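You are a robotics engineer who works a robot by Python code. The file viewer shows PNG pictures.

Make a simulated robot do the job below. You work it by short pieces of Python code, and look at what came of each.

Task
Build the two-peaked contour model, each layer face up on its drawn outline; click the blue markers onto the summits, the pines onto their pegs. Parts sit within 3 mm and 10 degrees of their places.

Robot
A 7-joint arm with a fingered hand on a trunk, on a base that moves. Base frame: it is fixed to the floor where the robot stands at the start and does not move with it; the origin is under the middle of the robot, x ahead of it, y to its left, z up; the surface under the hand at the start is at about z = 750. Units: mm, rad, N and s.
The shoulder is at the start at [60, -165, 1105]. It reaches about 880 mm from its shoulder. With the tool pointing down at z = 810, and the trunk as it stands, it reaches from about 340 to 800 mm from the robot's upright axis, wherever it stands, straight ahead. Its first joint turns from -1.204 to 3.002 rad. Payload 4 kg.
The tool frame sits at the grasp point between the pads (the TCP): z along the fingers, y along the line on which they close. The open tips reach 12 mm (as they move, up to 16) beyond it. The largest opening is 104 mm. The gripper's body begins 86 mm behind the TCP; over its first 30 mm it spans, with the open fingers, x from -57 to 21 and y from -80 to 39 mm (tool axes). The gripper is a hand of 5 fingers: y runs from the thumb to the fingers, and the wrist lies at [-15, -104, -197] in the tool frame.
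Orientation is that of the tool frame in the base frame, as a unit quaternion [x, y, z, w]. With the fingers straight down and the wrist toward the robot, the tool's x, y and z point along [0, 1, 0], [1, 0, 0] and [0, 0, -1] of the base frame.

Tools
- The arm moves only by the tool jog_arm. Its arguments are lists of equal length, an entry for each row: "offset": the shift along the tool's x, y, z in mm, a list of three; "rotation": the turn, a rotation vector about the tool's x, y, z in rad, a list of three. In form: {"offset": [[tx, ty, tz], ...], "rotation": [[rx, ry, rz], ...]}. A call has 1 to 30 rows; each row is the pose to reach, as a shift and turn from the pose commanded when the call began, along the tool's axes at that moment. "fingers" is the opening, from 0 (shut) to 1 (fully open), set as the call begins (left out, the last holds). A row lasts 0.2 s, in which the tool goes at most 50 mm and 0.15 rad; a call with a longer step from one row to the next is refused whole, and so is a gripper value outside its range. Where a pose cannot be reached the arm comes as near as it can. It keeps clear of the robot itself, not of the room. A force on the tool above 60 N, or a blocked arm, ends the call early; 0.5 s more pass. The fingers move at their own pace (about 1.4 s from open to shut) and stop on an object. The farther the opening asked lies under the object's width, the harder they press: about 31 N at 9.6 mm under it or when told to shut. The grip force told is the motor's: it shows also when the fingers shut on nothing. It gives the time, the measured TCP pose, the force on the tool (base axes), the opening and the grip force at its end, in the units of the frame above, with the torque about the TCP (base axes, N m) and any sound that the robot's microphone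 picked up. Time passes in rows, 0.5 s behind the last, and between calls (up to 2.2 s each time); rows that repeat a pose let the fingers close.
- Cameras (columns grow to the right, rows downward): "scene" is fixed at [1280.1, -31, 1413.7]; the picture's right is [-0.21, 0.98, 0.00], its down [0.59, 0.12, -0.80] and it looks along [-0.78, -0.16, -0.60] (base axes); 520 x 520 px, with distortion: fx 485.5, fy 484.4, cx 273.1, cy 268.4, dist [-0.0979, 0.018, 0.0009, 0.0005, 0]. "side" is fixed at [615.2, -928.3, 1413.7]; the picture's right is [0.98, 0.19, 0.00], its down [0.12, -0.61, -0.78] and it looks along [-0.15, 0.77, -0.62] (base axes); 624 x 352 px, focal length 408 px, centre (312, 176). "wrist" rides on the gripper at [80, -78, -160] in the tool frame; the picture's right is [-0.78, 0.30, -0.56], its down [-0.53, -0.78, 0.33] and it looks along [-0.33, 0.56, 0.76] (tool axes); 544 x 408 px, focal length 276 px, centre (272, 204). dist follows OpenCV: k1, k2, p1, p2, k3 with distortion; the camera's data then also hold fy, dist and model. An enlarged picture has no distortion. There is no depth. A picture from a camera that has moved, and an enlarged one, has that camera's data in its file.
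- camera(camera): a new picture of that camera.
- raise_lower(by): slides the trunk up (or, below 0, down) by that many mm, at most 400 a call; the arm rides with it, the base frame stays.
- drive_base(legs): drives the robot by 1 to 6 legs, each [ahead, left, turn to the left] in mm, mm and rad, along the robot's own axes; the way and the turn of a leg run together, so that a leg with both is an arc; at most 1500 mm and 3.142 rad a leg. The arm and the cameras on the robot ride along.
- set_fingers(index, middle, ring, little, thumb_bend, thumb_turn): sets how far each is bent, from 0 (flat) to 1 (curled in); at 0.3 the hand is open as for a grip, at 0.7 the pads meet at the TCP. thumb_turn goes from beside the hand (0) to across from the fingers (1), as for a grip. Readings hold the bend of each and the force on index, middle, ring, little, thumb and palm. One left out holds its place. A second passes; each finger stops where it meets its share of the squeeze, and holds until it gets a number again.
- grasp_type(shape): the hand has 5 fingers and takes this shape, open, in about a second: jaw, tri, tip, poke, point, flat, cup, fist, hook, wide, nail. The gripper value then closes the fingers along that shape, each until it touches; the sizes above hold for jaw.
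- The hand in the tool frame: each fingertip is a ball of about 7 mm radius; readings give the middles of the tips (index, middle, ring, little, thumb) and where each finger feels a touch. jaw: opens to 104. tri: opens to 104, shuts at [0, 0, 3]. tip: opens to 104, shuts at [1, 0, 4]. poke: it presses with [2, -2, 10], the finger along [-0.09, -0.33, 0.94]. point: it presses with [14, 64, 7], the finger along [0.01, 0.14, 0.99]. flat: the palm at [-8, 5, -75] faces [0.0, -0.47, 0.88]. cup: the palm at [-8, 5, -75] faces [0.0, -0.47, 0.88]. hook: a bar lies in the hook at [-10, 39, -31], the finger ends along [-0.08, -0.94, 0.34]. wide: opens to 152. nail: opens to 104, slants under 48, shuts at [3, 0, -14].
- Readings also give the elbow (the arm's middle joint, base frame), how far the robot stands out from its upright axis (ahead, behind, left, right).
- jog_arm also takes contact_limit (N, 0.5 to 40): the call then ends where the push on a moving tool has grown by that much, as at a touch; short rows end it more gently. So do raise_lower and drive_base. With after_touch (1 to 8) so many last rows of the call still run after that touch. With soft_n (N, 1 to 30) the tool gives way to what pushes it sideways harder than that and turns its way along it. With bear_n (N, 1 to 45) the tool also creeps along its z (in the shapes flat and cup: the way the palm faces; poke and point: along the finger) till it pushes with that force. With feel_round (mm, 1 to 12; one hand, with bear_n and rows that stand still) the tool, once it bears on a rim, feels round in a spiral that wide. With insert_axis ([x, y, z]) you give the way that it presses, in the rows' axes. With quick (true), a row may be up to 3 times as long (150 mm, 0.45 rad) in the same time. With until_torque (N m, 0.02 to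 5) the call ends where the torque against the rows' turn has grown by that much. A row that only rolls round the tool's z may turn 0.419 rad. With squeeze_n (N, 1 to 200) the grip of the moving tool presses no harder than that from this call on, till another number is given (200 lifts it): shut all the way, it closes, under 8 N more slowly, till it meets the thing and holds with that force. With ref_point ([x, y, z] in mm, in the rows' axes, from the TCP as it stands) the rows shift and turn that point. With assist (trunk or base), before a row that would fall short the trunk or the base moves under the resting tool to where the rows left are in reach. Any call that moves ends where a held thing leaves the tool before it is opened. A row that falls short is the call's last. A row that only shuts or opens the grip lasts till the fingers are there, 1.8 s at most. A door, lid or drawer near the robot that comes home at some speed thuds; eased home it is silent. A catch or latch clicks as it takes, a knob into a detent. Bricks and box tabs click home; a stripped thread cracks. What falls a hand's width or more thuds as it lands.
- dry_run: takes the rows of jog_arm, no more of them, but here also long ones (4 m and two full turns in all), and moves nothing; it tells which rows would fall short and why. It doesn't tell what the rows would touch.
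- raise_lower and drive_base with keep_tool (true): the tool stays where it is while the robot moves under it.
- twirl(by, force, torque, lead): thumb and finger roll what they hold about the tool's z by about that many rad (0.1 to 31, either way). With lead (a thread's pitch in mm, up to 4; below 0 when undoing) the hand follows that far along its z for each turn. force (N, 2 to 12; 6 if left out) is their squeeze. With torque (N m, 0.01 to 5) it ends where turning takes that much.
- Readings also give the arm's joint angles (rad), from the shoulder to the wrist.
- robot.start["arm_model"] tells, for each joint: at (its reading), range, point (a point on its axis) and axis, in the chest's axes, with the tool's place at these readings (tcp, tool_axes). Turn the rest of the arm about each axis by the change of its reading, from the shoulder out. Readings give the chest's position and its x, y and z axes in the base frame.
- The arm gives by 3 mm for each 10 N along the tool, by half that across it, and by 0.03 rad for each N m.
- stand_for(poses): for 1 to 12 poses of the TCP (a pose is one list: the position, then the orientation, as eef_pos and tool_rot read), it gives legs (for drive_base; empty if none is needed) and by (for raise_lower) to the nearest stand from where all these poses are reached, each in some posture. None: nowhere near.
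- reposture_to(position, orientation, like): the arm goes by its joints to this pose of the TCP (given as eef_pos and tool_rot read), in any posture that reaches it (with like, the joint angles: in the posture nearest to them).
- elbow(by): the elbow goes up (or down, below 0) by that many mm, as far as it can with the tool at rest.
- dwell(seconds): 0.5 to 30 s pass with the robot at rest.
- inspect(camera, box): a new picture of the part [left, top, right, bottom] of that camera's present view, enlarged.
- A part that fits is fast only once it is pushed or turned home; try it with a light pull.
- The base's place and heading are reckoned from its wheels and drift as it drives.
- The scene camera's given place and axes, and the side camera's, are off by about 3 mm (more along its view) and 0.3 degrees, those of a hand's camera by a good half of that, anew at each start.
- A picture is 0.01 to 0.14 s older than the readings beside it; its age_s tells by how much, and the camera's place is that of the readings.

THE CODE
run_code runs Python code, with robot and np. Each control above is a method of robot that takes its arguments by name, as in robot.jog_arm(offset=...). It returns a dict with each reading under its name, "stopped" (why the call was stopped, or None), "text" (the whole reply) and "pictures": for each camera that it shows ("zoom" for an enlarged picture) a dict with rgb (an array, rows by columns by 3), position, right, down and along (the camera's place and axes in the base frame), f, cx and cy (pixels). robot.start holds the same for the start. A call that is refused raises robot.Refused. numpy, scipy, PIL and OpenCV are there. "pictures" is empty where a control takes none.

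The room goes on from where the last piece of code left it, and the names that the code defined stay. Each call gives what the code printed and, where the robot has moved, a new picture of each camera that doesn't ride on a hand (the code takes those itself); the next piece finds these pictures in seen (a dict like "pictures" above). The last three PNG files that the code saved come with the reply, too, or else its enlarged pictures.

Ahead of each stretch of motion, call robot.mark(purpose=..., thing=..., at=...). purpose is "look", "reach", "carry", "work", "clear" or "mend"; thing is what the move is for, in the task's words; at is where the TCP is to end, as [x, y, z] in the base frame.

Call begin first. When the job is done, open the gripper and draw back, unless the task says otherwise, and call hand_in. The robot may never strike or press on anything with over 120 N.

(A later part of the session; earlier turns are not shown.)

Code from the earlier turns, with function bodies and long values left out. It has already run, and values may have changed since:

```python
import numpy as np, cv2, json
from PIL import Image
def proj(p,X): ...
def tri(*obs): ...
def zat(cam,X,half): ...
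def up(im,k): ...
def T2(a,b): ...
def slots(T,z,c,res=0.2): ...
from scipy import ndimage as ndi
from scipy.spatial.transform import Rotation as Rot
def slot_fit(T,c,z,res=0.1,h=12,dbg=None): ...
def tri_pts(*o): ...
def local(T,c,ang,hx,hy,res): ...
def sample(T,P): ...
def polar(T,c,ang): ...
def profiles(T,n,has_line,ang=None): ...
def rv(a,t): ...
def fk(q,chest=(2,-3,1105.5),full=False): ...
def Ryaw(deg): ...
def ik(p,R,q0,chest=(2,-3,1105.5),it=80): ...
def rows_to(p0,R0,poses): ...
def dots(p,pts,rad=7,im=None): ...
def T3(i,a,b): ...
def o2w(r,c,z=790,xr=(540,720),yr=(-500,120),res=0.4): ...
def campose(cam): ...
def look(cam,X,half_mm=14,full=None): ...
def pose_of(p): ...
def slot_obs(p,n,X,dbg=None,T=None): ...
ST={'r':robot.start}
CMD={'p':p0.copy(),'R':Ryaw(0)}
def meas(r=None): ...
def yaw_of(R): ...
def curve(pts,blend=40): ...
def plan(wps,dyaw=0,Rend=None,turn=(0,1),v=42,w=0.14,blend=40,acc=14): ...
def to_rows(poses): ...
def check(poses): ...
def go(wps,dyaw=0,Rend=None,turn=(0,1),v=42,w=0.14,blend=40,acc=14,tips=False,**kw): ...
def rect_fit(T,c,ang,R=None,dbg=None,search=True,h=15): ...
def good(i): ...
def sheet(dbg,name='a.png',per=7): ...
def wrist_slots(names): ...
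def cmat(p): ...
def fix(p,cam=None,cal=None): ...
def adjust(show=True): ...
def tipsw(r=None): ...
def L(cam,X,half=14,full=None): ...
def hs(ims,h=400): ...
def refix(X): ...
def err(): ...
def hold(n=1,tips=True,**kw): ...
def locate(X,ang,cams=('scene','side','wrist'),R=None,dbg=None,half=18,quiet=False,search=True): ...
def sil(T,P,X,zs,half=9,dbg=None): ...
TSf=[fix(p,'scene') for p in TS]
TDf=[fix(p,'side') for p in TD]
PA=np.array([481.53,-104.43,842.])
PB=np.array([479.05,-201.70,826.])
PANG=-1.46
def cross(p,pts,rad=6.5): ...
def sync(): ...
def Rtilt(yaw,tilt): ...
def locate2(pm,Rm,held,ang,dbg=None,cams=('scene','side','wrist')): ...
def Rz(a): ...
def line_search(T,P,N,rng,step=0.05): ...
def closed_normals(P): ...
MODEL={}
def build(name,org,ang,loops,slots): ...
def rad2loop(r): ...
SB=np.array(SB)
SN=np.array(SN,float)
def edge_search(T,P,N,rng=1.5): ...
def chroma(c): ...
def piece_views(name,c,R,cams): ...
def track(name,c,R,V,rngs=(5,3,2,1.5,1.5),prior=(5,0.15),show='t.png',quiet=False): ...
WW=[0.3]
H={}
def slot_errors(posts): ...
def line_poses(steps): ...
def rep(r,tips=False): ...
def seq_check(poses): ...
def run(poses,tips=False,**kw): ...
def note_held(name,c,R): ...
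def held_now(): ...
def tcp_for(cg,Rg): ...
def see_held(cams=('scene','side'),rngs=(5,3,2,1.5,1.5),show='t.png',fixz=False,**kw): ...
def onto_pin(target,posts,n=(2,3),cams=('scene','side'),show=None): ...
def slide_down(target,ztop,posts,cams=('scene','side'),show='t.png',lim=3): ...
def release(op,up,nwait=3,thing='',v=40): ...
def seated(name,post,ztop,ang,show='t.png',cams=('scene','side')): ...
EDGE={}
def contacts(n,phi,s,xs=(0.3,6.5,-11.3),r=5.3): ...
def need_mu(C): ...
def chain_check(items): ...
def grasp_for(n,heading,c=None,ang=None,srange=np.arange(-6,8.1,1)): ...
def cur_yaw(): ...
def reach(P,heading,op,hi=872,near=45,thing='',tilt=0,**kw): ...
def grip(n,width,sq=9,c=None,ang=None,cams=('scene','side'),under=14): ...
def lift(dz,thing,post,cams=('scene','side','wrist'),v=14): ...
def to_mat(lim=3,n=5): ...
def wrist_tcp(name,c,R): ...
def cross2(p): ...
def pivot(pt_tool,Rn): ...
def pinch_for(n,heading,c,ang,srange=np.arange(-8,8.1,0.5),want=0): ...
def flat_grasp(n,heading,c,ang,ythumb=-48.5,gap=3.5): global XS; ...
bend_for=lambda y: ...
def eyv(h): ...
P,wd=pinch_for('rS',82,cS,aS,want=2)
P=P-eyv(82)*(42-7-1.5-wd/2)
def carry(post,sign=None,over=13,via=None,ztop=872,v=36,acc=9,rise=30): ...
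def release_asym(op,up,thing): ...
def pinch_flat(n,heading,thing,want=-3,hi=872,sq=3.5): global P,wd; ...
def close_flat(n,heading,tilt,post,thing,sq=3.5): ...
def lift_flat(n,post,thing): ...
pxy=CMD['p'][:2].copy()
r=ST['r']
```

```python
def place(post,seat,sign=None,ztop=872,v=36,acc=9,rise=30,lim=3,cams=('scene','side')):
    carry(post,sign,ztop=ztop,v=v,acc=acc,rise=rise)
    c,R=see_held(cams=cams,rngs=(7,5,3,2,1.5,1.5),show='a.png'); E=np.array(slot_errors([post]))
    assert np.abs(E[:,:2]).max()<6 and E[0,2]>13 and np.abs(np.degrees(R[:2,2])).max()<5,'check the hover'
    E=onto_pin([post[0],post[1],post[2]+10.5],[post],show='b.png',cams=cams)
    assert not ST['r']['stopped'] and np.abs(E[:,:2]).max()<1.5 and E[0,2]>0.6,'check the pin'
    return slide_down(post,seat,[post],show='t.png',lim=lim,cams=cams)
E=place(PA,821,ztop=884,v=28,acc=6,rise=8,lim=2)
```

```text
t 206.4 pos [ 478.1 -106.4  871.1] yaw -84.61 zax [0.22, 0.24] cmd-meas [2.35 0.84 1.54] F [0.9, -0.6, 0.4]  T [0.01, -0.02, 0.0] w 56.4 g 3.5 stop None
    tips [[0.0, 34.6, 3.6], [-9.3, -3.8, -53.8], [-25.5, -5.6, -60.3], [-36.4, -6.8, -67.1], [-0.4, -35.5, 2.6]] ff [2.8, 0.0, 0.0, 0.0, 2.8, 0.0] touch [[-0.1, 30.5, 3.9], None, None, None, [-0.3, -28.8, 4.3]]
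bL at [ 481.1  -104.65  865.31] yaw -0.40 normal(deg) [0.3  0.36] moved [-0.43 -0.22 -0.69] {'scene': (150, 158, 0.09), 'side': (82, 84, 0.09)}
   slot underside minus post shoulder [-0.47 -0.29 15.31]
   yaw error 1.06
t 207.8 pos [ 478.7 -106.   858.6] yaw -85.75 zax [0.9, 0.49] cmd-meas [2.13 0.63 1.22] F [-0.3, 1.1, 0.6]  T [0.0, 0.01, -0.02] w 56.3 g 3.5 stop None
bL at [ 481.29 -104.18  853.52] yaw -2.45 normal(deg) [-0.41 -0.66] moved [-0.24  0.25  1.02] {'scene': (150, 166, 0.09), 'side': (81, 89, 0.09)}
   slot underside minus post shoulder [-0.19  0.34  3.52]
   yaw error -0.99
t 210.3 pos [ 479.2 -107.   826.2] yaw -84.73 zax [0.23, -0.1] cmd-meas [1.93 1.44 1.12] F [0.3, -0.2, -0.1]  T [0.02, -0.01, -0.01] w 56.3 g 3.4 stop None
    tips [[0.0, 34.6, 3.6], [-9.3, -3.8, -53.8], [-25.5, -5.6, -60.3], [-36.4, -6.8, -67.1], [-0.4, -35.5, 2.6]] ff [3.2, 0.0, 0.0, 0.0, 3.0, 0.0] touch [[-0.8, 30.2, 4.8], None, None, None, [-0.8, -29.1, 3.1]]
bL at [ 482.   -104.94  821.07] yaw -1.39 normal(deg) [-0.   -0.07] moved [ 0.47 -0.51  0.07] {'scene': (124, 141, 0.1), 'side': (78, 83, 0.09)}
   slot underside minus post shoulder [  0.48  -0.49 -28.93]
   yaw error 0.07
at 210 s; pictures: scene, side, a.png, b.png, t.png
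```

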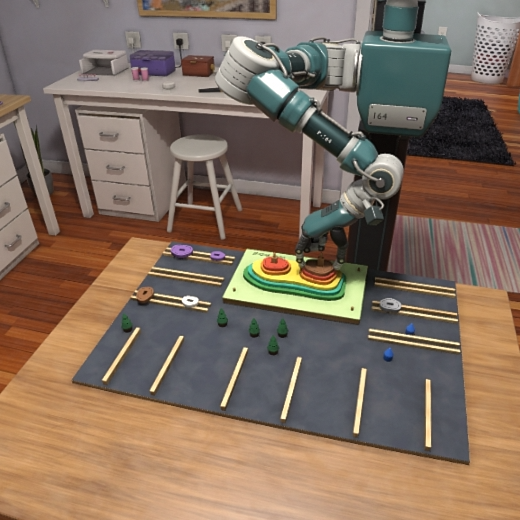

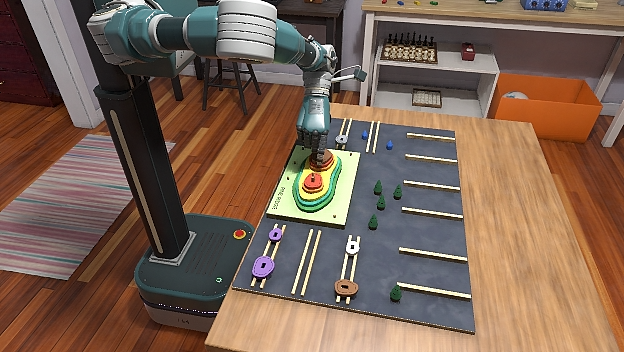

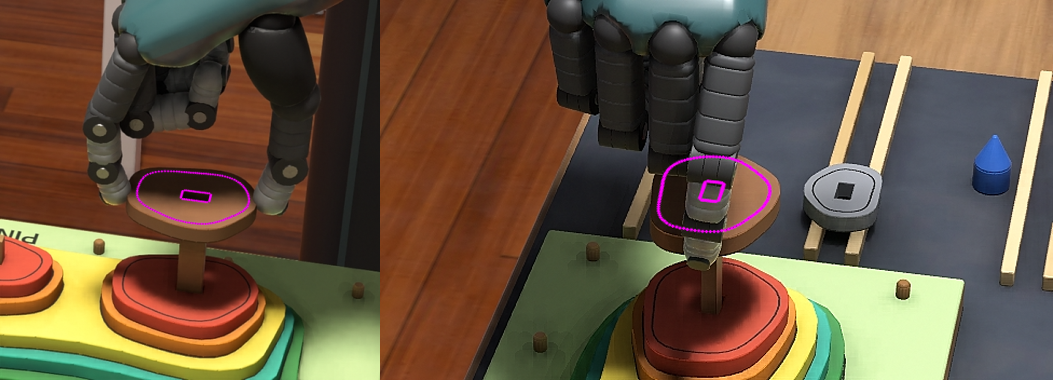

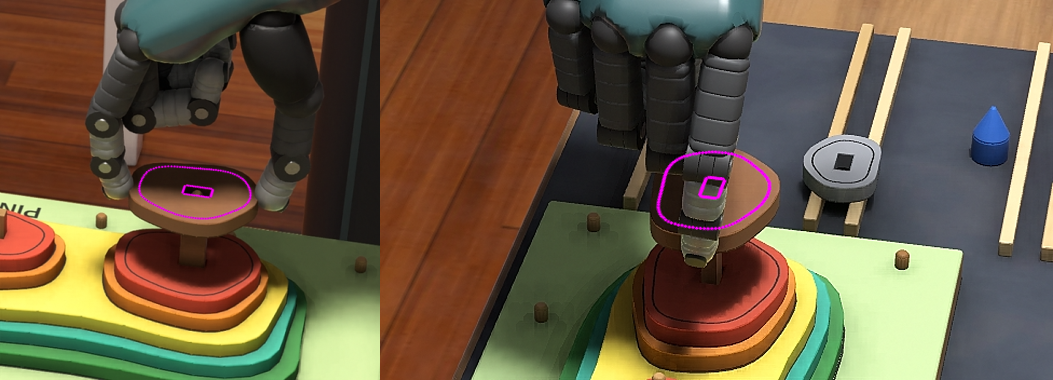

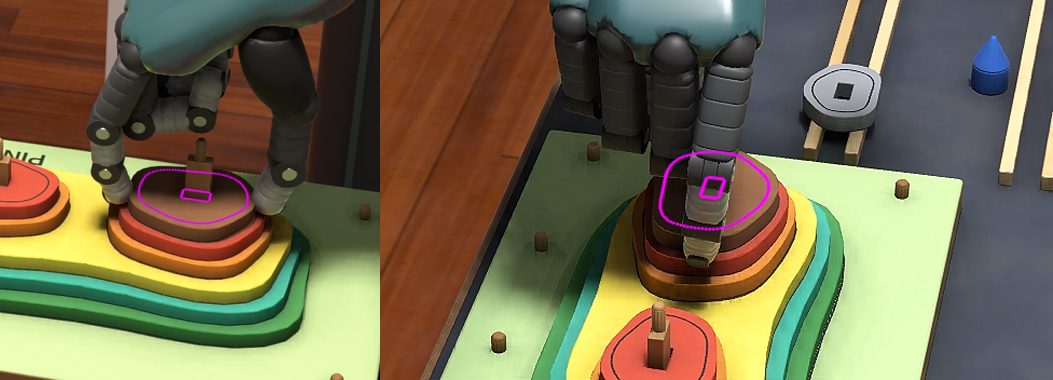

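```python
def edge_search(T,P,N,rng=1.5,darker=True):
    t=np.arange(rng,-rng,-0.05); im=sample(T,P[:,None,:]+t[None,:,None]*N[:,None,:]); ref=np.median(im[:,:5],1)
    d=np.linalg.norm(im-ref[:,None],axis=-1); e=np.full(len(P),np.nan)
    for k in range(len(P)):
        j=np.argmax(d[k]>max(20 if darker else 14,0.14*np.linalg.norm(ref[k])))
        if j==0: continue
        top=d[k,j:j+12].max(); j=np.argmax(d[k]>top/2)
        if j==0 or (darker and im[k,min(j+5,len(t)-1)].sum()>ref[k].sum()): continue
        e[k]=t[j-1]-0.05*(top/2-d[k,j-1])/(d[k,j]-d[k,j-1])
    return e,ref
for n in('white','pS'):
    M=MODEL[n]; R=Rz(M['ang']); P_=np.c_[EDGE[n],np.zeros(len(EDGE[n]))]
    N=closed_normals(ndi.gaussian_filter1d(P_,1,axis=0,mode='wrap')); N*=-np.sign((N*P_).sum(1))[:,None]
    es=np.array([edge_search(T,M['org']+P_@R.T,N@R.T,1.5,False)[0] for T in(TSf,TDf)]); e=np.nanmean(es,0); e[abs(e)>0.7]=np.nan
    print(n,'edge minus outline',np.nanmean(e).round(2),np.nanstd(e).round(2),'cams differ',np.nanmedian(abs(es[0]-es[1])).round(2),np.isfinite(e).sum())
    ok=np.isfinite(e); es_=ndi.median_filter(np.where(ok,e,np.nanmean(e)),5,mode='wrap'); M['E']=P_+es_[:,None]*N; M['EN']=N
def track(name,c,R,V,rngs=(5,3,2,1.5,1.5),prior=(5,0.15),show='t.png',quiet=False):
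    M=MODEL[name]; c=np.array(c,float); R=np.array(R); c0,R0_=c.copy(),R.copy()
    Ps=np.vstack([SB*[1+0.1/3.5,1+0.1/6.5,1]+s for s in M['slots']]); Ns=np.vstack([SN for s in M['slots']])
    ref=chroma(np.median(sample(TSf,(M['org']+(Ps+Ns*1.5)@Rz(M['ang']).T)[None])[0],0))
    for it,rng in enumerate(rngs):
        rows=[];es=[];tag=[]
        for cam,T in V.items():
            sets=[]
            if len(M['P']):
                P=c+M['P']@R.T;N=M['N']@R.T; e,b,col=line_search(T,P,N,rng)
                ok=(b>0.10)&(np.linalg.norm(chroma(col)-ref,axis=1)<0.13); sets.append((P[ok],N[ok],e[ok]))
            if 'E' in M:
                P=c+M['E']@R.T;N=M['EN']@R.T; e,col=edge_search(T,P,N,min(rng,4),False)
                ok=np.isfinite(e)&(np.linalg.norm(chroma(col)-ref,axis=1)<0.13); sets.append((P[ok],N[ok],e[ok]))
            if rng<=2 or not len(M['P']):
                P=c+Ps@R.T;N=Ns@R.T; e,col=edge_search(T,P,N,min(rng,3.3))
                ok=np.isfinite(e)&(np.linalg.norm(chroma(col)-ref,axis=1)<0.13); sets.append((P[ok],N[ok],e[ok]))
            P=np.vstack([s[0] for s in sets]);N=np.vstack([s[1] for s in sets]);e=np.concatenate([s[2] for s in sets])
            if not len(P): continue
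            d=P-T[0]['position']; nz=R[:,2]
            G=N-nz[None]*((d*N).sum(1)/(d@nz))[:,None]
            rows.append(np.c_[G,np.cross(P-c,G)]); es.append(e); tag+=[cam]*len(e)
        A=np.vstack(rows);e=np.concatenate(es);tag=np.array(tag); wt=np.where(tag=='wrist',WW[0],1.0)
        dp=np.r_[c-c0,Rot.from_matrix(R@R0_.T).as_rotvec()]; ps=np.array([prior[0]]*3+[prior[1]]*3)
        fs=max(0.12,rng/5) if rng>1.5 else 0.12
        x=np.zeros(6)
        for k in range(25):
            r_=A@x-e; wv=wt/(1+(r_/(fs*(3 if k<8 else 1)))**2)/0.3**2
            x=np.linalg.solve(A.T@(A*wv[:,None])+np.diag(1/ps**2),A.T@(wv*e)-dp/ps**2)
        c=c+x[:3]; R=Rot.from_rotvec(x[3:]).as_matrix()@R
    r_=A@x-e; inl=abs(r_)<0.3
    info={cam:(int((inl&(tag==cam)).sum()),int((tag==cam).sum()),round(float(np.sqrt(np.mean(r_[inl&(tag==cam)]**2))),2)) for cam in V if (inl&(tag==cam)).any()}
    yaw=np.degrees(np.arctan2(R[1,0],R[0,0]))
    if not quiet: print(name,'at',c,'yaw %.2f'%yaw,'normal(deg)',np.degrees(R[:2,2]),'moved',c-c0,info)
    if show:
        ims=[]
        for cam,T in V.items():
            for z in T[:2]:
                im=z['rgb'].copy()
                for u,v in proj(z,c+np.vstack([M['P'],Ps]+([M['E']] if 'E' in M else []))@R.T): cv2.circle(im,(int((u-.5)*16),int((v-.5)*16)),14,(255,0,255) if name[0]!='p' else (0,255,0),-1,cv2.LINE_AA,4)
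                ims.append(im)
        Image.fromarray(hs(ims,380) if len(ims)<=3 else np.vstack([cv2.resize(hs(x,380),(1560,380)) for x in(ims[0::2],ims[1::2])])).save(show)
    return c,R
G={}
for n,hl in(('pL',(-10,-5,0,5,10)),('bS',(-10,-5,0,5,10)),('gray',(168,173,178,183)),('white',(-12,-6,0,6,12)),('pS',(-12,-6,0,6,12))):
    for h in hl: pinch_for(n,h,MODEL[n]['org'],MODEL[n]['ang'],want=-1)
ims=[]
for n in('pL','bS','gray','white','pS'):
    M=MODEL[n]; im=local(TDf,M['org']-[0,0,8],0,40,60,0.25).copy()
    pts=(np.c_[EDGE[n],0*EDGE[n][:,0]]@Rz(M['ang']).T); cv2.polylines(im,[np.stack([(60-pts[:,1])*4,(40-pts[:,0])*4],-1).astype(np.int32)],True,(255,0,255),1); ims.append(im[:,:310])
Image.fromarray(np.hstack(ims)).save('a.png')
```

```text
white edge minus outline -0.28 0.12 cams differ 0.09 120
pS edge minus outline -0.14 0.13 cams differ 0.08 120
pL heading -10 s 3.5 width 41.3 normals [0.13, -0.09] centre of mass off the pinch line -4.8 slot at tool y -0.5
pL heading -5 s 3.5 width 40.8 normals [0.09, -0.09] centre of mass off the pinch line -4.8 slot at tool y -0.8
pL heading 0 s -0.5 width 40.2 normals [0.07, 0.03] centre of mass off the pinch line -0.8 slot at tool y -1.3
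pL heading 5 s 1.0 width 40.4 normals [-0.02, 0.01] centre of mass off the pinch line -2.3 slot at tool y -1.4
pL heading 10 s -1.0 width 40.7 normals [-0.1, 0.09] centre of mass off the pinch line -0.3 slot at tool y -1.3
bS heading -10 s 1.5 width 43.7 normals [0.01, 0.1] centre of mass off the pinch line -1.0 slot at tool y -2.0
bS heading -5 s 2.5 width 44.1 normals [-0.05, 0.04] centre of mass off the pinch line -2.2 slot at tool y -2.3
bS heading 0 s 2.0 width 44.1 normals [0.02, 0.02] centre of mass off the pinch line -1.9 slot at tool y -2.6
bS heading 5 s 1.5 width 44.0 normals [0.08, 0.01] centre of mass off the pinch line -1.5 slot at tool y -2.8
bS heading 10 s 1.0 width 43.7 normals [0.09, 0.0] centre of mass off the pinch line -1.2 slot at tool y -3.1
gray heading 168 s 2.5 width 33.9 normals [0.12, -0.12] centre of mass off the pinch line -3.5 slot at tool y -0.5
gray heading 173 s 0.5 width 33.3 normals [0.1, -0.05] centre of mass off the pinch line -1.5 slot at tool y -0.9
gray heading 178 s -0.5 width 33.0 normals [0.03, 0.01] centre of mass off the pinch line -0.5 slot at tool y -1.1
gray heading 183 s -0.5 width 33.1 normals [-0.04, -0.0] centre of mass off the pinch line -0.5 slot at tool y -1.0
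white heading -12 s 0.0 width 26.2 normals [0.14, -0.07] centre of mass off the pinch line -0.5 slot at tool y -1.0
white heading -6 s -2.0 width 25.7 normals [0.03, 0.03] centre of mass off the pinch line 1.4 slot at tool y -1.2
white heading 0 s -1.5 width 25.9 normals [-0.06, 0.04] centre of mass off the pinch line 0.9 slot at tool y -1.0
white heading 6 s -1.0 width 26.1 normals [-0.15, 0.01] centre of mass off the pinch line 0.4 slot at tool y -0.8
white heading 12 s -3.5 width 26.8 normals [-0.15, 0.14] centre of mass off the pinch line 2.9 slot at tool y -0.2
pS heading -12 s -0.5 width 26.9 normals [0.1, -0.12] centre of mass off the pinch line 2.4 slot at tool y 0.2
pS heading -6 s -1.5 width 26.5 normals [0.1, -0.07] centre of mass off the pinch line 3.4 slot at tool y 0.2
pS heading 0 s 0.0 width 26.3 normals [0.01, -0.01] centre of mass off the pinch line 2.0 slot at tool y 0.4
pS heading 6 s -0.5 width 26.2 normals [0.03, 0.04] centre of mass off the pinch line 2.4 slot at tool y 0.4
pS heading 12 s -2.0 width 26.0 normals [0.08, 0.12] centre of mass off the pinch line 3.9 slot at tool y 0.4
at 210 s; pictures: a.png
```

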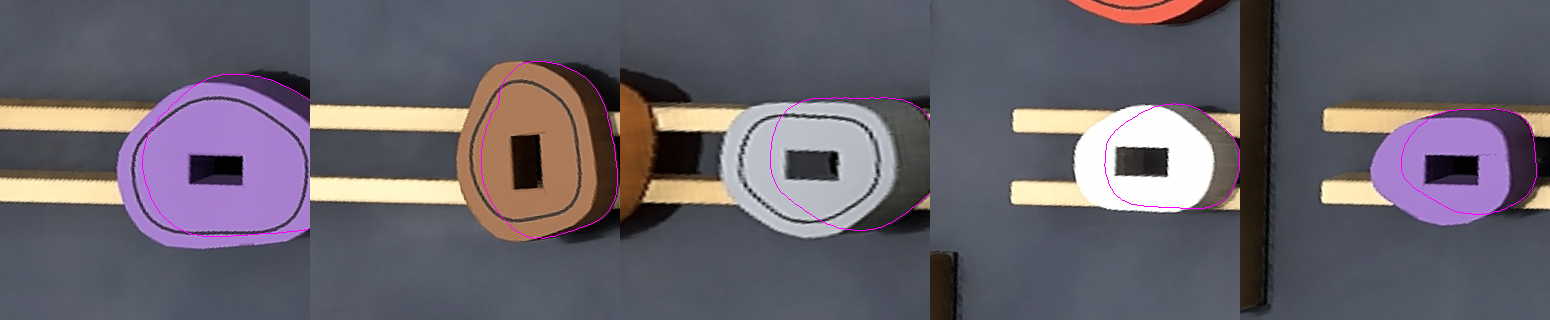

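```python
def pick_rail(n,heading,thing,post,hi=876,want=-1,sq=5):
    global P,wd
    M=MODEL[n]; P,wd=pinch_for(n,heading,M['org'],M['ang'],want=want); P[2]+=1.5
    reach(P,heading,(wd+12)/104,hi=hi,thing=thing,squeeze_n=sq)
    grip(n,wd,sq=sq)
    r=ST['r']; assert r['gripper_force']>2.5 and abs(r['width']-wd)<6.5,'grip?'
    robot.mark(purpose='carry',thing=thing,at=np.round(post).tolist())
    go([CMD['p']+[0,0,30]],v=12,acc=3,tips=True)
    return see_held(cams=('scene','side'),rngs=(5,3,2,1.5,1.5),prior=(5,0.1),show='c.png')
release((wd+11)/104,876-CMD['p'][2],2,'large brown layer')
c,R=pick_rail('pL',2,'large purple layer',[481,-104,832])
SEAT={'bL':seated('bL',PA,821,PANG,show='t.png')}
```

```text
t 212.9 pos [ 479.8 -106.4  874.9] yaw -84.73 zax [0.23, -0.1] cmd-meas [1.33 0.84 1.1 ] F [0.5, -0.2, 0.6]  T [0.01, 0.0, -0.02] w 71.6 g 0.1 stop None
pL heading 2 s 0.0 width 40.3 normals [0.04, 0.02] centre of mass off the pinch line -1.3 slot at tool y -1.3
t 216.8 pos [ 421.5 -435.1  773.6] yaw 1.94 zax [-0.16, -0.33] cmd-meas [2.95 1.07 0.81] F [0.2, 0.4, -0.5]  T [0.01, -0.04, -0.01] w 52.0 g 0.0 stop None
    tips [[-0.4, 33.1, 4.4], [-9.1, -3.9, -47.4], [-25.5, -7.0, -55.2], [-36.0, -7.9, -62.3], [-0.4, -34.4, 2.7]] ff [0.0, 0.0, 0.0, 0.1, 0.0, 0.0] touch None
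t 217.9 pos [ 423.1 -435.4  774.2] yaw 1.94 zax [-0.16, -0.33] cmd-meas [1.35 1.37 0.21] F [0.2, 0.5, 0.6] [0.03, 0.02, 0.04] T [0.0, -0.01, 0.02] w 37.0 g 4.8 stop None
    tips [[0.4, 25.2, 3.7], [-8.8, -3.5, -51.6], [-25.1, -7.1, -61.0], [-35.8, -8.0, -66.5], [-0.3, -26.2, 2.7]] ff [4.1, 0.1, 0.1, 0.0, 4.0, 0.1] touch [[0.4, 19.7, 3.8], None, None, None, [-0.9, -20.0, 2.7]]
t 219.8 pos [ 422.1 -435.8  803.6] yaw 1.94 zax [-0.16, -0.33] cmd-meas [2.35 1.77 0.81] F [0.4, -0.4, -0.4]  T [0.01, 0.01, 0.0] w 36.8 g 5.3 stop None
    tips [[0.4, 25.2, 3.7], [-9.5, -3.2, -57.2], [-24.7, -6.4, -63.9], [-35.9, -6.6, -69.9], [-0.3, -26.2, 2.7]] ff [4.3, 0.1, 0.0, 0.0, 4.3, 0.0] touch [[0.5, 19.7, 3.6], None, None, None, [0.3, -20.4, 2.6]]
pL at [ 421.66 -434.2   803.43] yaw -1.53 normal(deg) [0.73 0.3 ] moved [-1.5  -0.12  0.51] {'scene': (113, 118, 0.1), 'side': (30, 38, 0.1)}
bL at [ 481.9  -104.95  821.11] yaw -1.29 normal(deg) [ 0.01 -0.05] moved [ 0.37 -0.52  0.11] {'scene': (135, 144, 0.11), 'side': (138, 151, 0.1)}
at 220 s; pictures: scene, side, c.png, t.png
```

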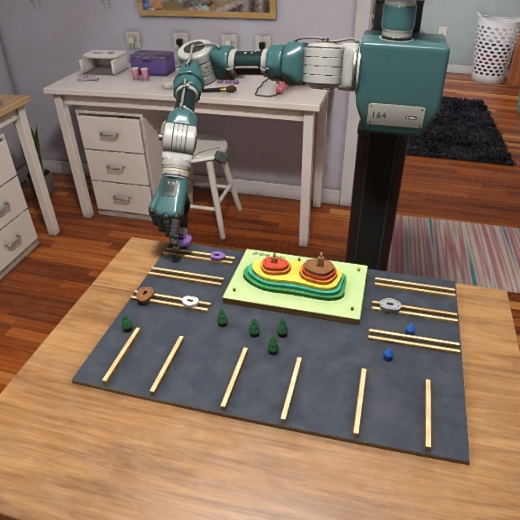

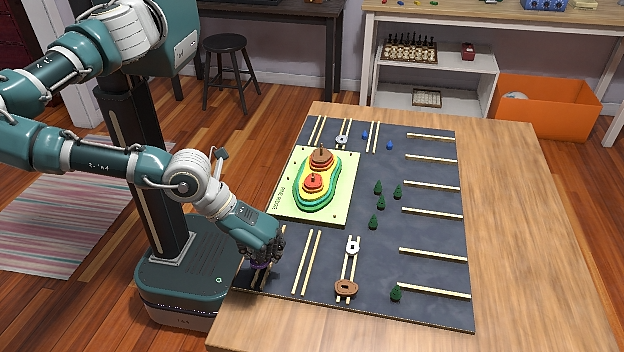

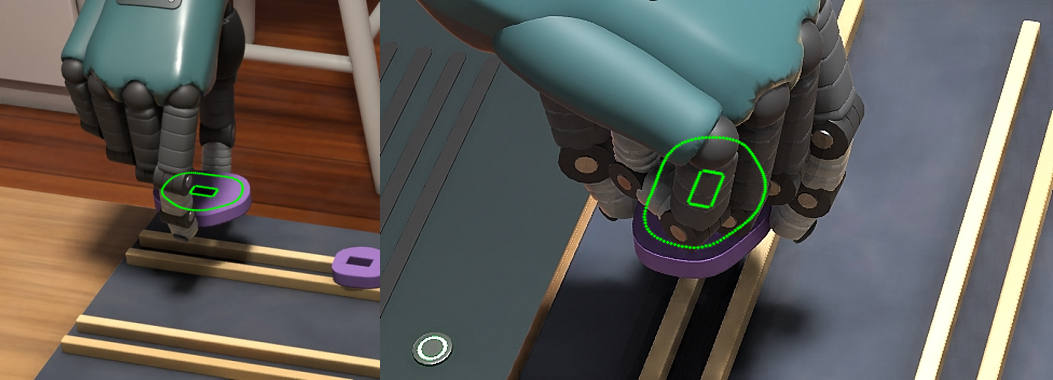

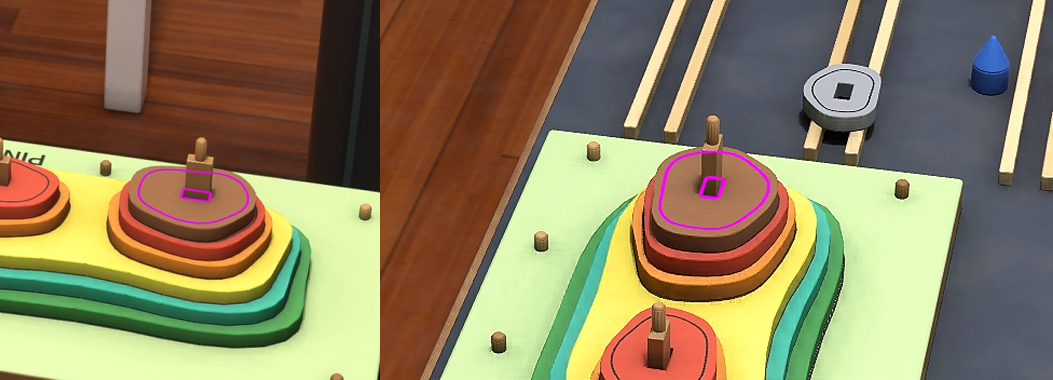

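```python
REF={'name':None}
def wrist_shift(name):
    c,R=SEAT[name]; V=piece_views(name,c,R,('wrist',)); keep=WW[0]; WW[0]=1
    c2,R2=track(name,c,R,V,rngs=(4,3,2,1.5,1.5),prior=(3,0.002),show=None); WW[0]=keep
    return c-c2
def see_held(cams=('scene','side'),rngs=(5,3,2,1.5,1.5),show='t.png',fixz=False,**kw):
    c0,R=held_now(); V=piece_views(H['name'],c0,R,cams); H['V']=V
    if 'wrist' in V and REF['name']:
        try:
            d=wrist_shift(REF['name']); WW[0]=1
            for z in V['wrist']: z['position']=z['position']+d
        except Exception as ex: print('no reference',ex); WW[0]=0.03
    c,R=track(H['name'],c0,R,V,rngs,show=show,**kw); WW[0]=0.05
    if fixz: CMD['p'][2]+=c[2]-c0[2]
    note_held(H['name'],c,R); return c,R
ALL=('scene','side','wrist')
REF['name']='bL'
carry(PA,ztop=880,v=34,acc=8,rise=12)
c,R=see_held(rngs=(7,5,3,2,1.5,1.5),show=None); E=np.array(slot_errors([PA]))
c,R=see_held(cams=ALL,rngs=(3,2,1.5,1.5),show='a.png'); E=np.array(slot_errors([PA]))
```

```text
t 223.6 pos [ 482.3 -105.   865.9] yaw 2.11 zax [0.89, -0.06] cmd-meas [2.01 0.73 1.12] F [0.7, -0.1, 0.8]  T [0.04, 0.0, 0.01] w 36.2 g 4.3 stop None
    tips [[0.4, 25.2, 3.7], [-9.5, -3.2, -57.2], [-24.9, -5.1, -64.3], [-35.9, -6.6, -69.9], [-0.9, -25.7, 2.6]] ff [4.2, 0.1, 0.0, 0.1, 4.3, 0.0] touch [[0.4, 20.4, 3.9], None, None, None, [-2.1, -20.1, 3.9]]
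pL at [ 481.87 -103.81  865.4 ] yaw 0.01 normal(deg) [-0.23  0.46] moved [ 0.34  0.62 -0.6 ] {'scene': (77, 84, 0.07), 'side': (112, 128, 0.09)}
   slot underside minus post shoulder [ 0.36  0.56 15.41]
   yaw error 1.47
bL at [ 481.65 -105.55  821.13] yaw -1.29 normal(deg) [ 0.01 -0.05] moved [-0.26 -0.61  0.02] {'wrist': (61, 63, 0.07)}
pL at [ 481.8  -103.8   865.37] yaw 0.20 normal(deg) [-0.26  0.42] moved [-0.07  0.02 -0.03] {'scene': (73, 79, 0.09), 'side': (111, 130, 0.1), 'wrist': (134, 136, 0.06)}
   slot underside minus post shoulder [ 0.29  0.58 15.37]
   yaw error 1.66
at 224 s; pictures: scene, side, a.png
```

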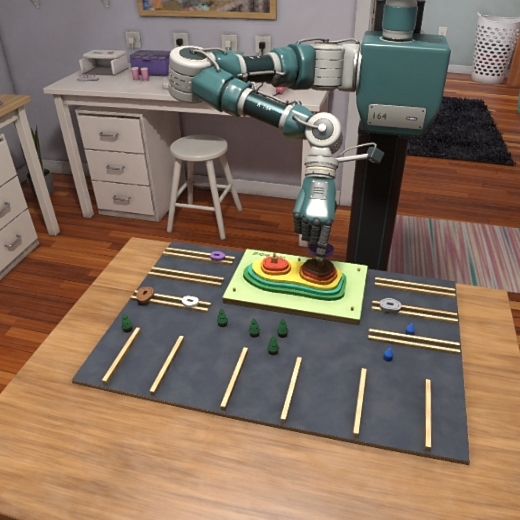

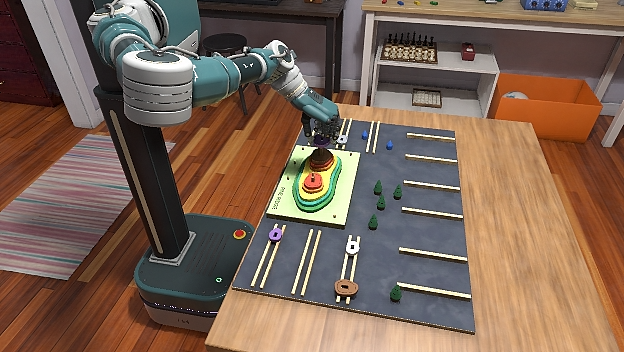

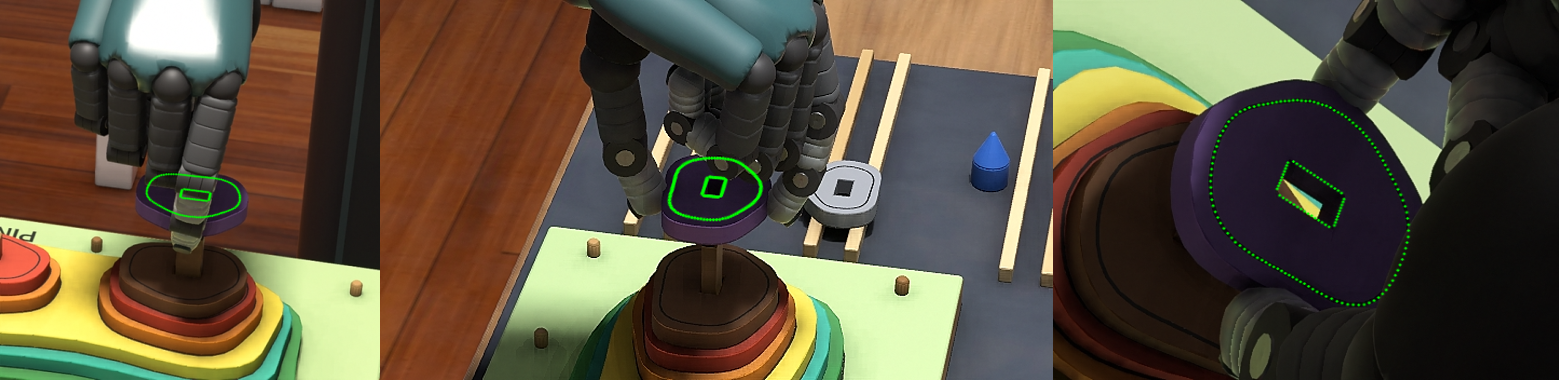

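```python
def finish(post,seat,cams=('scene','side'),lim=2.5):
    E=onto_pin([post[0],post[1],post[2]+10.5],[post],show='b.png',cams=cams)
    assert not ST['r']['stopped'] and np.abs(E[:,:2]).max()<1.5 and E[0,2]>0.6,'check the pin'
    E=slide_down(post,seat,[post],show='t.png',lim=lim,cams=('scene','side'))
    assert H['cw'][2]<min(seat+6,post[2]+7),'not down'
finish(PA,829)
release((wd+12)/104,876-CMD['p'][2],2,'large purple layer')
c,R=pick_rail('bS',2,'small brown layer',[479,-202,824],want=1)
SEAT['pL']=seated('pL',PA,829,PANG,show='a.png'); SEAT['rS']=seated('rS',PB,813,PANG,show=None)
```

```text
t 224.9 pos [ 481.7 -106.3  853.9] yaw 0.32 zax [0.57, 0.41] cmd-meas [2.33 1.32 0.24] F [0.2, -0.2, 0.2]  T [-0.01, -0.05, -0.01] w 36.3 g 4.9 stop None
pL at [ 481.49 -103.32  852.05] yaw -3.40 normal(deg) [-0.09 -0.53] moved [-0.04  1.11 -0.45] {'scene': (94, 113, 0.08), 'side': (111, 115, 0.08)}
   slot underside minus post shoulder [-0.06  1.18  2.06]
   yaw error -1.94
t 227.3 pos [ 481.5 -107.4  831.2] yaw 2.19 zax [0.57, -0.07] cmd-meas [ 2.63  1.42 -1.  ] F [0.0, -1.0, 0.4]  T [-0.01, 0.0, 0.0] w 36.1 g 4.9 stop stopped in row 8: the force on the tool changed by as much as was asked; the commanded pose now lies on the row's line, as far along as the tool got
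    tips [[0.4, 25.2, 3.7], [-9.5, -3.2, -57.2], [-24.9, -5.1, -64.3], [-35.9, -6.6, -69.9], [0.0, -25.7, 2.4]] ff [4.7, 0.1, 0.0, 0.0, 4.6, 0.1] touch [[0.5, 19.7, 4.2], None, None, None, [0.3, -20.5, 4.2]]
pL at [ 481.92 -104.78  831.54] yaw -1.14 normal(deg) [-0.09  0.12] moved [ 0.39 -0.35  3.43] {'scene': (68, 77, 0.05), 'side': (84, 87, 0.08)}
   slot underside minus post shoulder [  0.41  -0.36 -18.46]
   yaw error 0.32
t 229.9 pos [ 481.5 -107.1  874.5] yaw 2.19 zax [0.57, -0.07] cmd-meas [2.63 1.12 1.5 ] F [0.1, 0.6, 0.4]  T [-0.01, 0.01, -0.04] w 52.4 g 0.0 stop None
bS heading 2 s 3.0 width 44.1 normals [-0.01, -0.03] centre of mass off the pinch line -2.9 slot at tool y -2.7
t 233.7 pos [ 587.9 -453.2  773.5] yaw 1.94 zax [0.24, 0.09] cmd-meas [2.58 2.25 1.01] F [-0.1, 0.5, 0.8]  T [0.01, 0.04, 0.05] w 55.8 g 0.0 stop None
    tips [[-0.9, 35.4, 3.9], [-8.6, -4.2, -47.3], [-25.1, -7.2, -55.6], [-36.2, -8.4, -62.5], [-0.3, -36.2, 2.8]] ff [0.0, 0.0, 0.0, 0.0, 0.1, 0.0] touch None
t 234.8 pos [ 587.8 -453.3  773.5] yaw 1.94 zax [0.24, 0.09] cmd-meas [2.68 2.35 1.01] F [-0.6, -0.5, -0.5] [0.12, 0.12, -0.06] T [-0.02, 0.03, 0.0] w 38.9 g 4.8 stop None
    tips [[0.7, 26.4, 4.4], [-9.4, -3.4, -51.7], [-25.0, -7.5, -60.8], [-35.8, -7.8, -66.6], [-0.2, -28.3, 2.7]] ff [4.4, 0.0, 0.0, 0.0, 4.4, 0.1] touch [[1.2, 21.6, 3.7], None, None, None, [1.4, -22.3, 2.9]]
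t 236.5 pos [ 587.1 -451.6  804. ] yaw 1.94 zax [0.24, -0.08] cmd-meas [3.38 0.65 0.51] F [0.1, 0.5, -0.3]  T [-0.01, 0.0, 0.01] w 38.8 g 5.1 stop None
    tips [[0.7, 26.4, 4.4], [-9.0, -3.0, -56.2], [-24.8, -5.7, -63.0], [-36.3, -7.0, -69.1], [-0.2, -28.3, 2.7]] ff [4.4, 0.0, 0.0, 0.1, 4.3, 0.1] touch [[1.1, 22.6, 3.9], None, None, None, [0.4, -22.0, 2.9]]
bS at [ 586.9  -452.36  803.26] yaw -86.52 normal(deg) [ 0.02 -0.11] moved [-1.03  1.68  0.25] {'scene': (132, 133, 0.09), 'side': (32, 41, 0.06)}
pL at [ 481.61 -104.98  829.23] yaw -1.22 normal(deg) [-0.12  0.01] moved [ 0.08 -0.55  0.23] {'scene': (133, 141, 0.09), 'side': (138, 153, 0.09)}
rS at [ 479.68 -202.25  813.12] yaw -1.65 normal(deg) [-0.05  0.05] moved [ 0.63 -0.55  0.12] {'scene': (143, 144, 0.1), 'side': (87, 94, 0.09)}
at 237 s; pictures: scene, side, t.png, c.png, a.png
```

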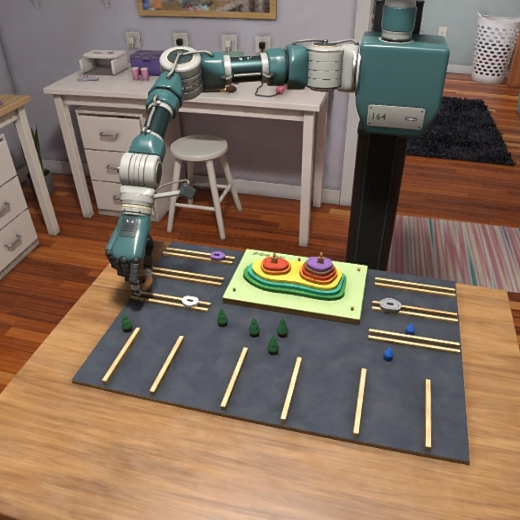

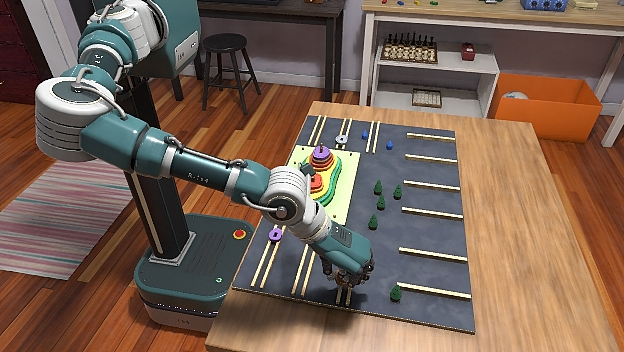

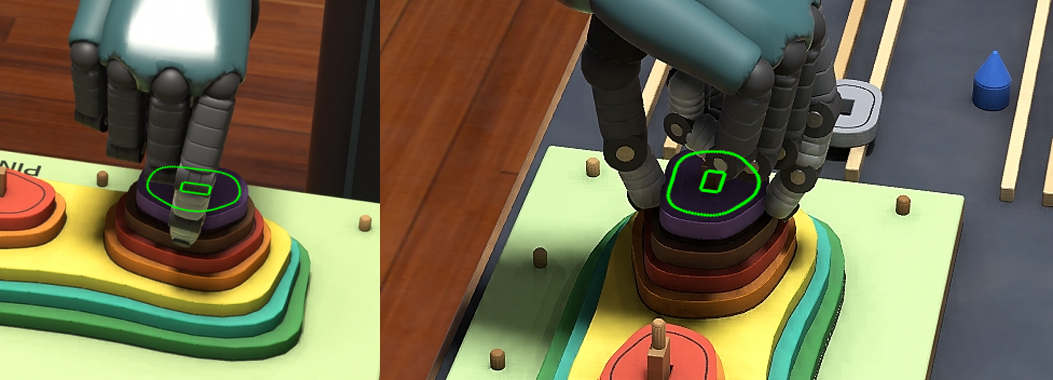

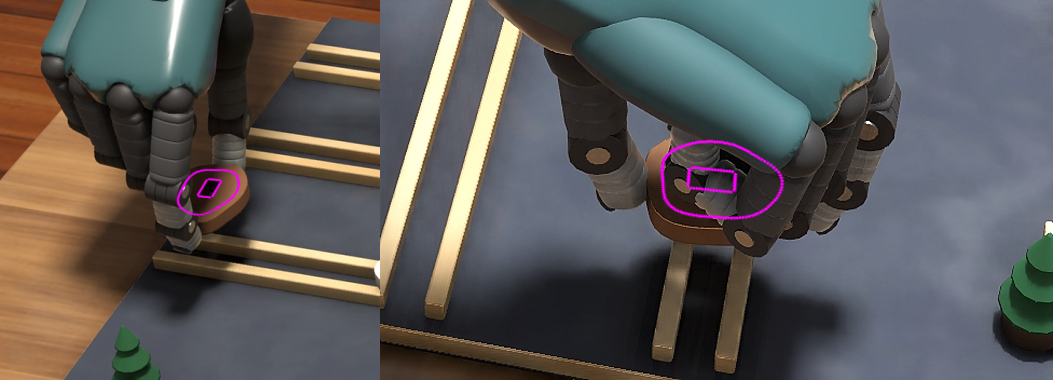

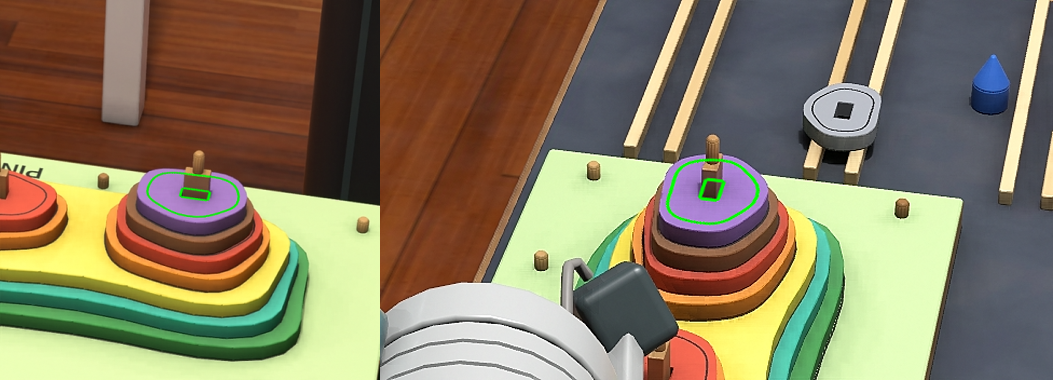

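```python
def onto_pin(target,posts,n=(2,3),cams=('scene','side'),show=None):
    c,R=held_now(); Rg_=Rz(H['ang'])
    if np.degrees(np.linalg.norm(Rot.from_matrix(Rg_@R.T).as_rotvec()))<2.2: Rg_=R
    pg,Rg=tcp_for(np.array(target),Rg_)
    run(line_poses([(np.r_[pg[:2],CMD['p'][2]-2],Rg,n[0]),(pg,Rg,n[1])]),contact_limit=3)
    c,R=see_held(cams=cams,rngs=(3,2,1.5,1.5),show=show,fixz=ST['unsure']); return np.array(slot_errors(posts))
def place(post,seat,ref,sign=None,ztop=872,cams=('scene','side')):
    REF['name']=ref
    carry(post,sign,ztop=ztop,v=34,acc=8,rise=12)
    c,R=see_held(cams=cams,rngs=(6,4,3,2,1.5,1.5),show='a.png'); E=np.array(slot_errors([post]))
    assert np.abs(E[:,:2]).max()<5 and E[0,2]>13 and np.abs(np.degrees(R[:2,2])).max()<5,'check the hover'
    finish(post,seat,cams)
place(PB,821,'rS',ztop=862)
release((wd+12)/104,876-CMD['p'][2],2,'small brown layer')
c,R=pick_rail('gray',178,'gray layer',[481,-104,840],want=-0.5)
SEAT['bS']=seated('bS',PB,821,PANG,show='a.png')
```

```text
t 240.6 pos [ 476.  -199.1  848.5] yaw 87.02 zax [0.22, -0.23] cmd-meas [1.95 1.09 2.75] F [0.3, 0.8, 0.3]  T [-0.03, 0.02, 0.02] w 38.8 g 4.7 stop None
    tips [[0.7, 26.4, 4.4], [-9.0, -3.0, -56.2], [-24.8, -5.7, -63.0], [-36.3, -7.0, -69.1], [-0.2, -28.3, 2.7]] ff [4.4, 0.1, 0.1, 0.1, 4.3, 0.0] touch [[0.7, 22.4, 3.9], None, None, None, [0.3, -22.3, 2.9]]
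bS at [ 476.   -201.38  849.23] yaw -1.79 normal(deg) [-0.19  0.76] moved [-3.05  0.32 -0.77] {'scene': (118, 123, 0.07), 'side': (70, 76, 0.07)}
   slot underside minus post shoulder [-3.03  0.14 15.23]
   yaw error -0.33
t 242.0 pos [ 479.8 -199.8  835.6] yaw 87.02 zax [0.22, -0.23] cmd-meas [1.2  1.46 2.92] F [0.0, -0.1, -0.3]  T [0.02, -0.01, 0.02] w 38.8 g 5.0 stop None
bS at [ 479.05 -202.28  836.38] yaw -1.63 normal(deg) [-0.13  0.77] moved [ 0.   -0.58 -0.12] {'scene': (115, 122, 0.08), 'side': (71, 75, 0.09)}
   slot underside minus post shoulder [ 0.04 -0.69  2.39]
   yaw error -0.17
t 243.9 pos [ 479.1 -198.2  826.3] yaw 86.79 zax [0.13, 0.57] cmd-meas [ 1.89  0.43 -1.  ] F [0.3, 0.6, 0.8]  T [0.01, -0.01, -0.02] w 39.1 g 4.9 stop stopped in row 6: the force on the tool changed by as much as was asked; the commanded pose now lies on the row's line, as far along as the tool got
    tips [[0.7, 26.4, 4.4], [-9.0, -3.0, -56.2], [-24.8, -5.7, -63.0], [-36.3, -7.0, -69.1], [-0.2, -28.3, 2.7]] ff [4.6, 0.0, 0.0, 0.0, 5.4, 0.0] touch [[1.0, 21.8, 4.6], None, None, None, [0.7, -22.8, 4.1]]
bS at [ 479.31 -201.6   825.46] yaw -1.48 normal(deg) [0.06 0.04] moved [0.26 0.1  2.34] {'scene': (92, 99, 0.08), 'side': (59, 60, 0.06)}
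   slot underside minus post shoulder [ 0.25  0.1  -8.54]
   yaw error -0.02
t 246.4 pos [ 478.  -199.3  873.6] yaw 86.79 zax [0.25, 0.57] cmd-meas [2.99 1.53 2.4 ] F [0.5, -0.5, 0.8]  T [-0.04, 0.03, 0.01] w 57.0 g 0.1 stop None
gray heading 178 s -0.5 width 33.0 normals [0.03, 0.01] centre of mass off the pinch line -0.5 slot at tool y -1.1
t 250.4 pos [512.6  44.7 770.9] yaw 177.89 zax [0.24, -0.09] cmd-meas [1.8  1.12 3.58] F [0.9, -0.3, 1.3]  T [-0.02, 0.02, 0.0] w 44.3 g 0.1 stop None
    tips [[-0.2, 30.0, 4.4], [-9.4, -3.8, -47.2], [-24.6, -7.1, -55.1], [-36.9, -7.7, -62.2], [0.4, -29.2, 2.4]] ff [0.7, 0.0, 0.0, 0.0, 0.0, 0.1] touch [[3.1, 31.6, 12.3], None, None, None, None]
t 251.5 pos [512.8  44.5 771. ] yaw 177.89 zax [0.24, -0.09] cmd-meas [1.6  1.32 3.48] F [1.1, -0.2, -0.1] [-0.15, -0.2, 0.83] T [0.01, 0.01, -0.01] w 29.6 g 5.3 stop None
    tips [[0.8, 22.3, 3.7], [-10.0, -3.8, -52.9], [-25.1, -6.9, -60.2], [-35.7, -8.0, -65.4], [0.0, -21.8, 2.6]] ff [4.6, 0.0, 0.1, 0.0, 4.2, 0.0] touch [[0.4, 17.7, 5.4], None, None, None, [-0.4, -15.6, 2.6]]
t 253.6 pos [513.2  44.7 802.1] yaw 177.89 zax [0.32, -0.17] cmd-meas [1.2  1.12 2.38] F [0.4, 0.2, -1.3]  T [-0.02, 0.01, -0.02] w 29.2 g 5.2 stop None
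    tips [[0.8, 22.3, 3.7], [-8.8, -3.5, -57.0], [-24.6, -6.0, -64.8], [-37.7, -5.9, -68.7], [0.0, -21.8, 2.6]] ff [4.0, 0.1, 0.0, 0.1, 4.1, 0.0] touch [[-0.4, 17.2, 3.8], None, None, None, [0.9, -15.4, 3.2]]
gray at [515.43  45.65 803.39] yaw -3.07 normal(deg) [0.22 0.41] moved [-0.03  0.37  0.41] {'scene': (65, 69, 0.08), 'side': (150, 170, 0.1)}
bS at [ 478.65 -201.22  821.04] yaw -2.07 normal(deg) [0.01 0.05] moved [-0.4   0.48  0.04] {'scene': (140, 153, 0.09), 'side': (140, 162, 0.08)}
at 254 s; pictures: scene, side, t.png, c.png, a.png
```

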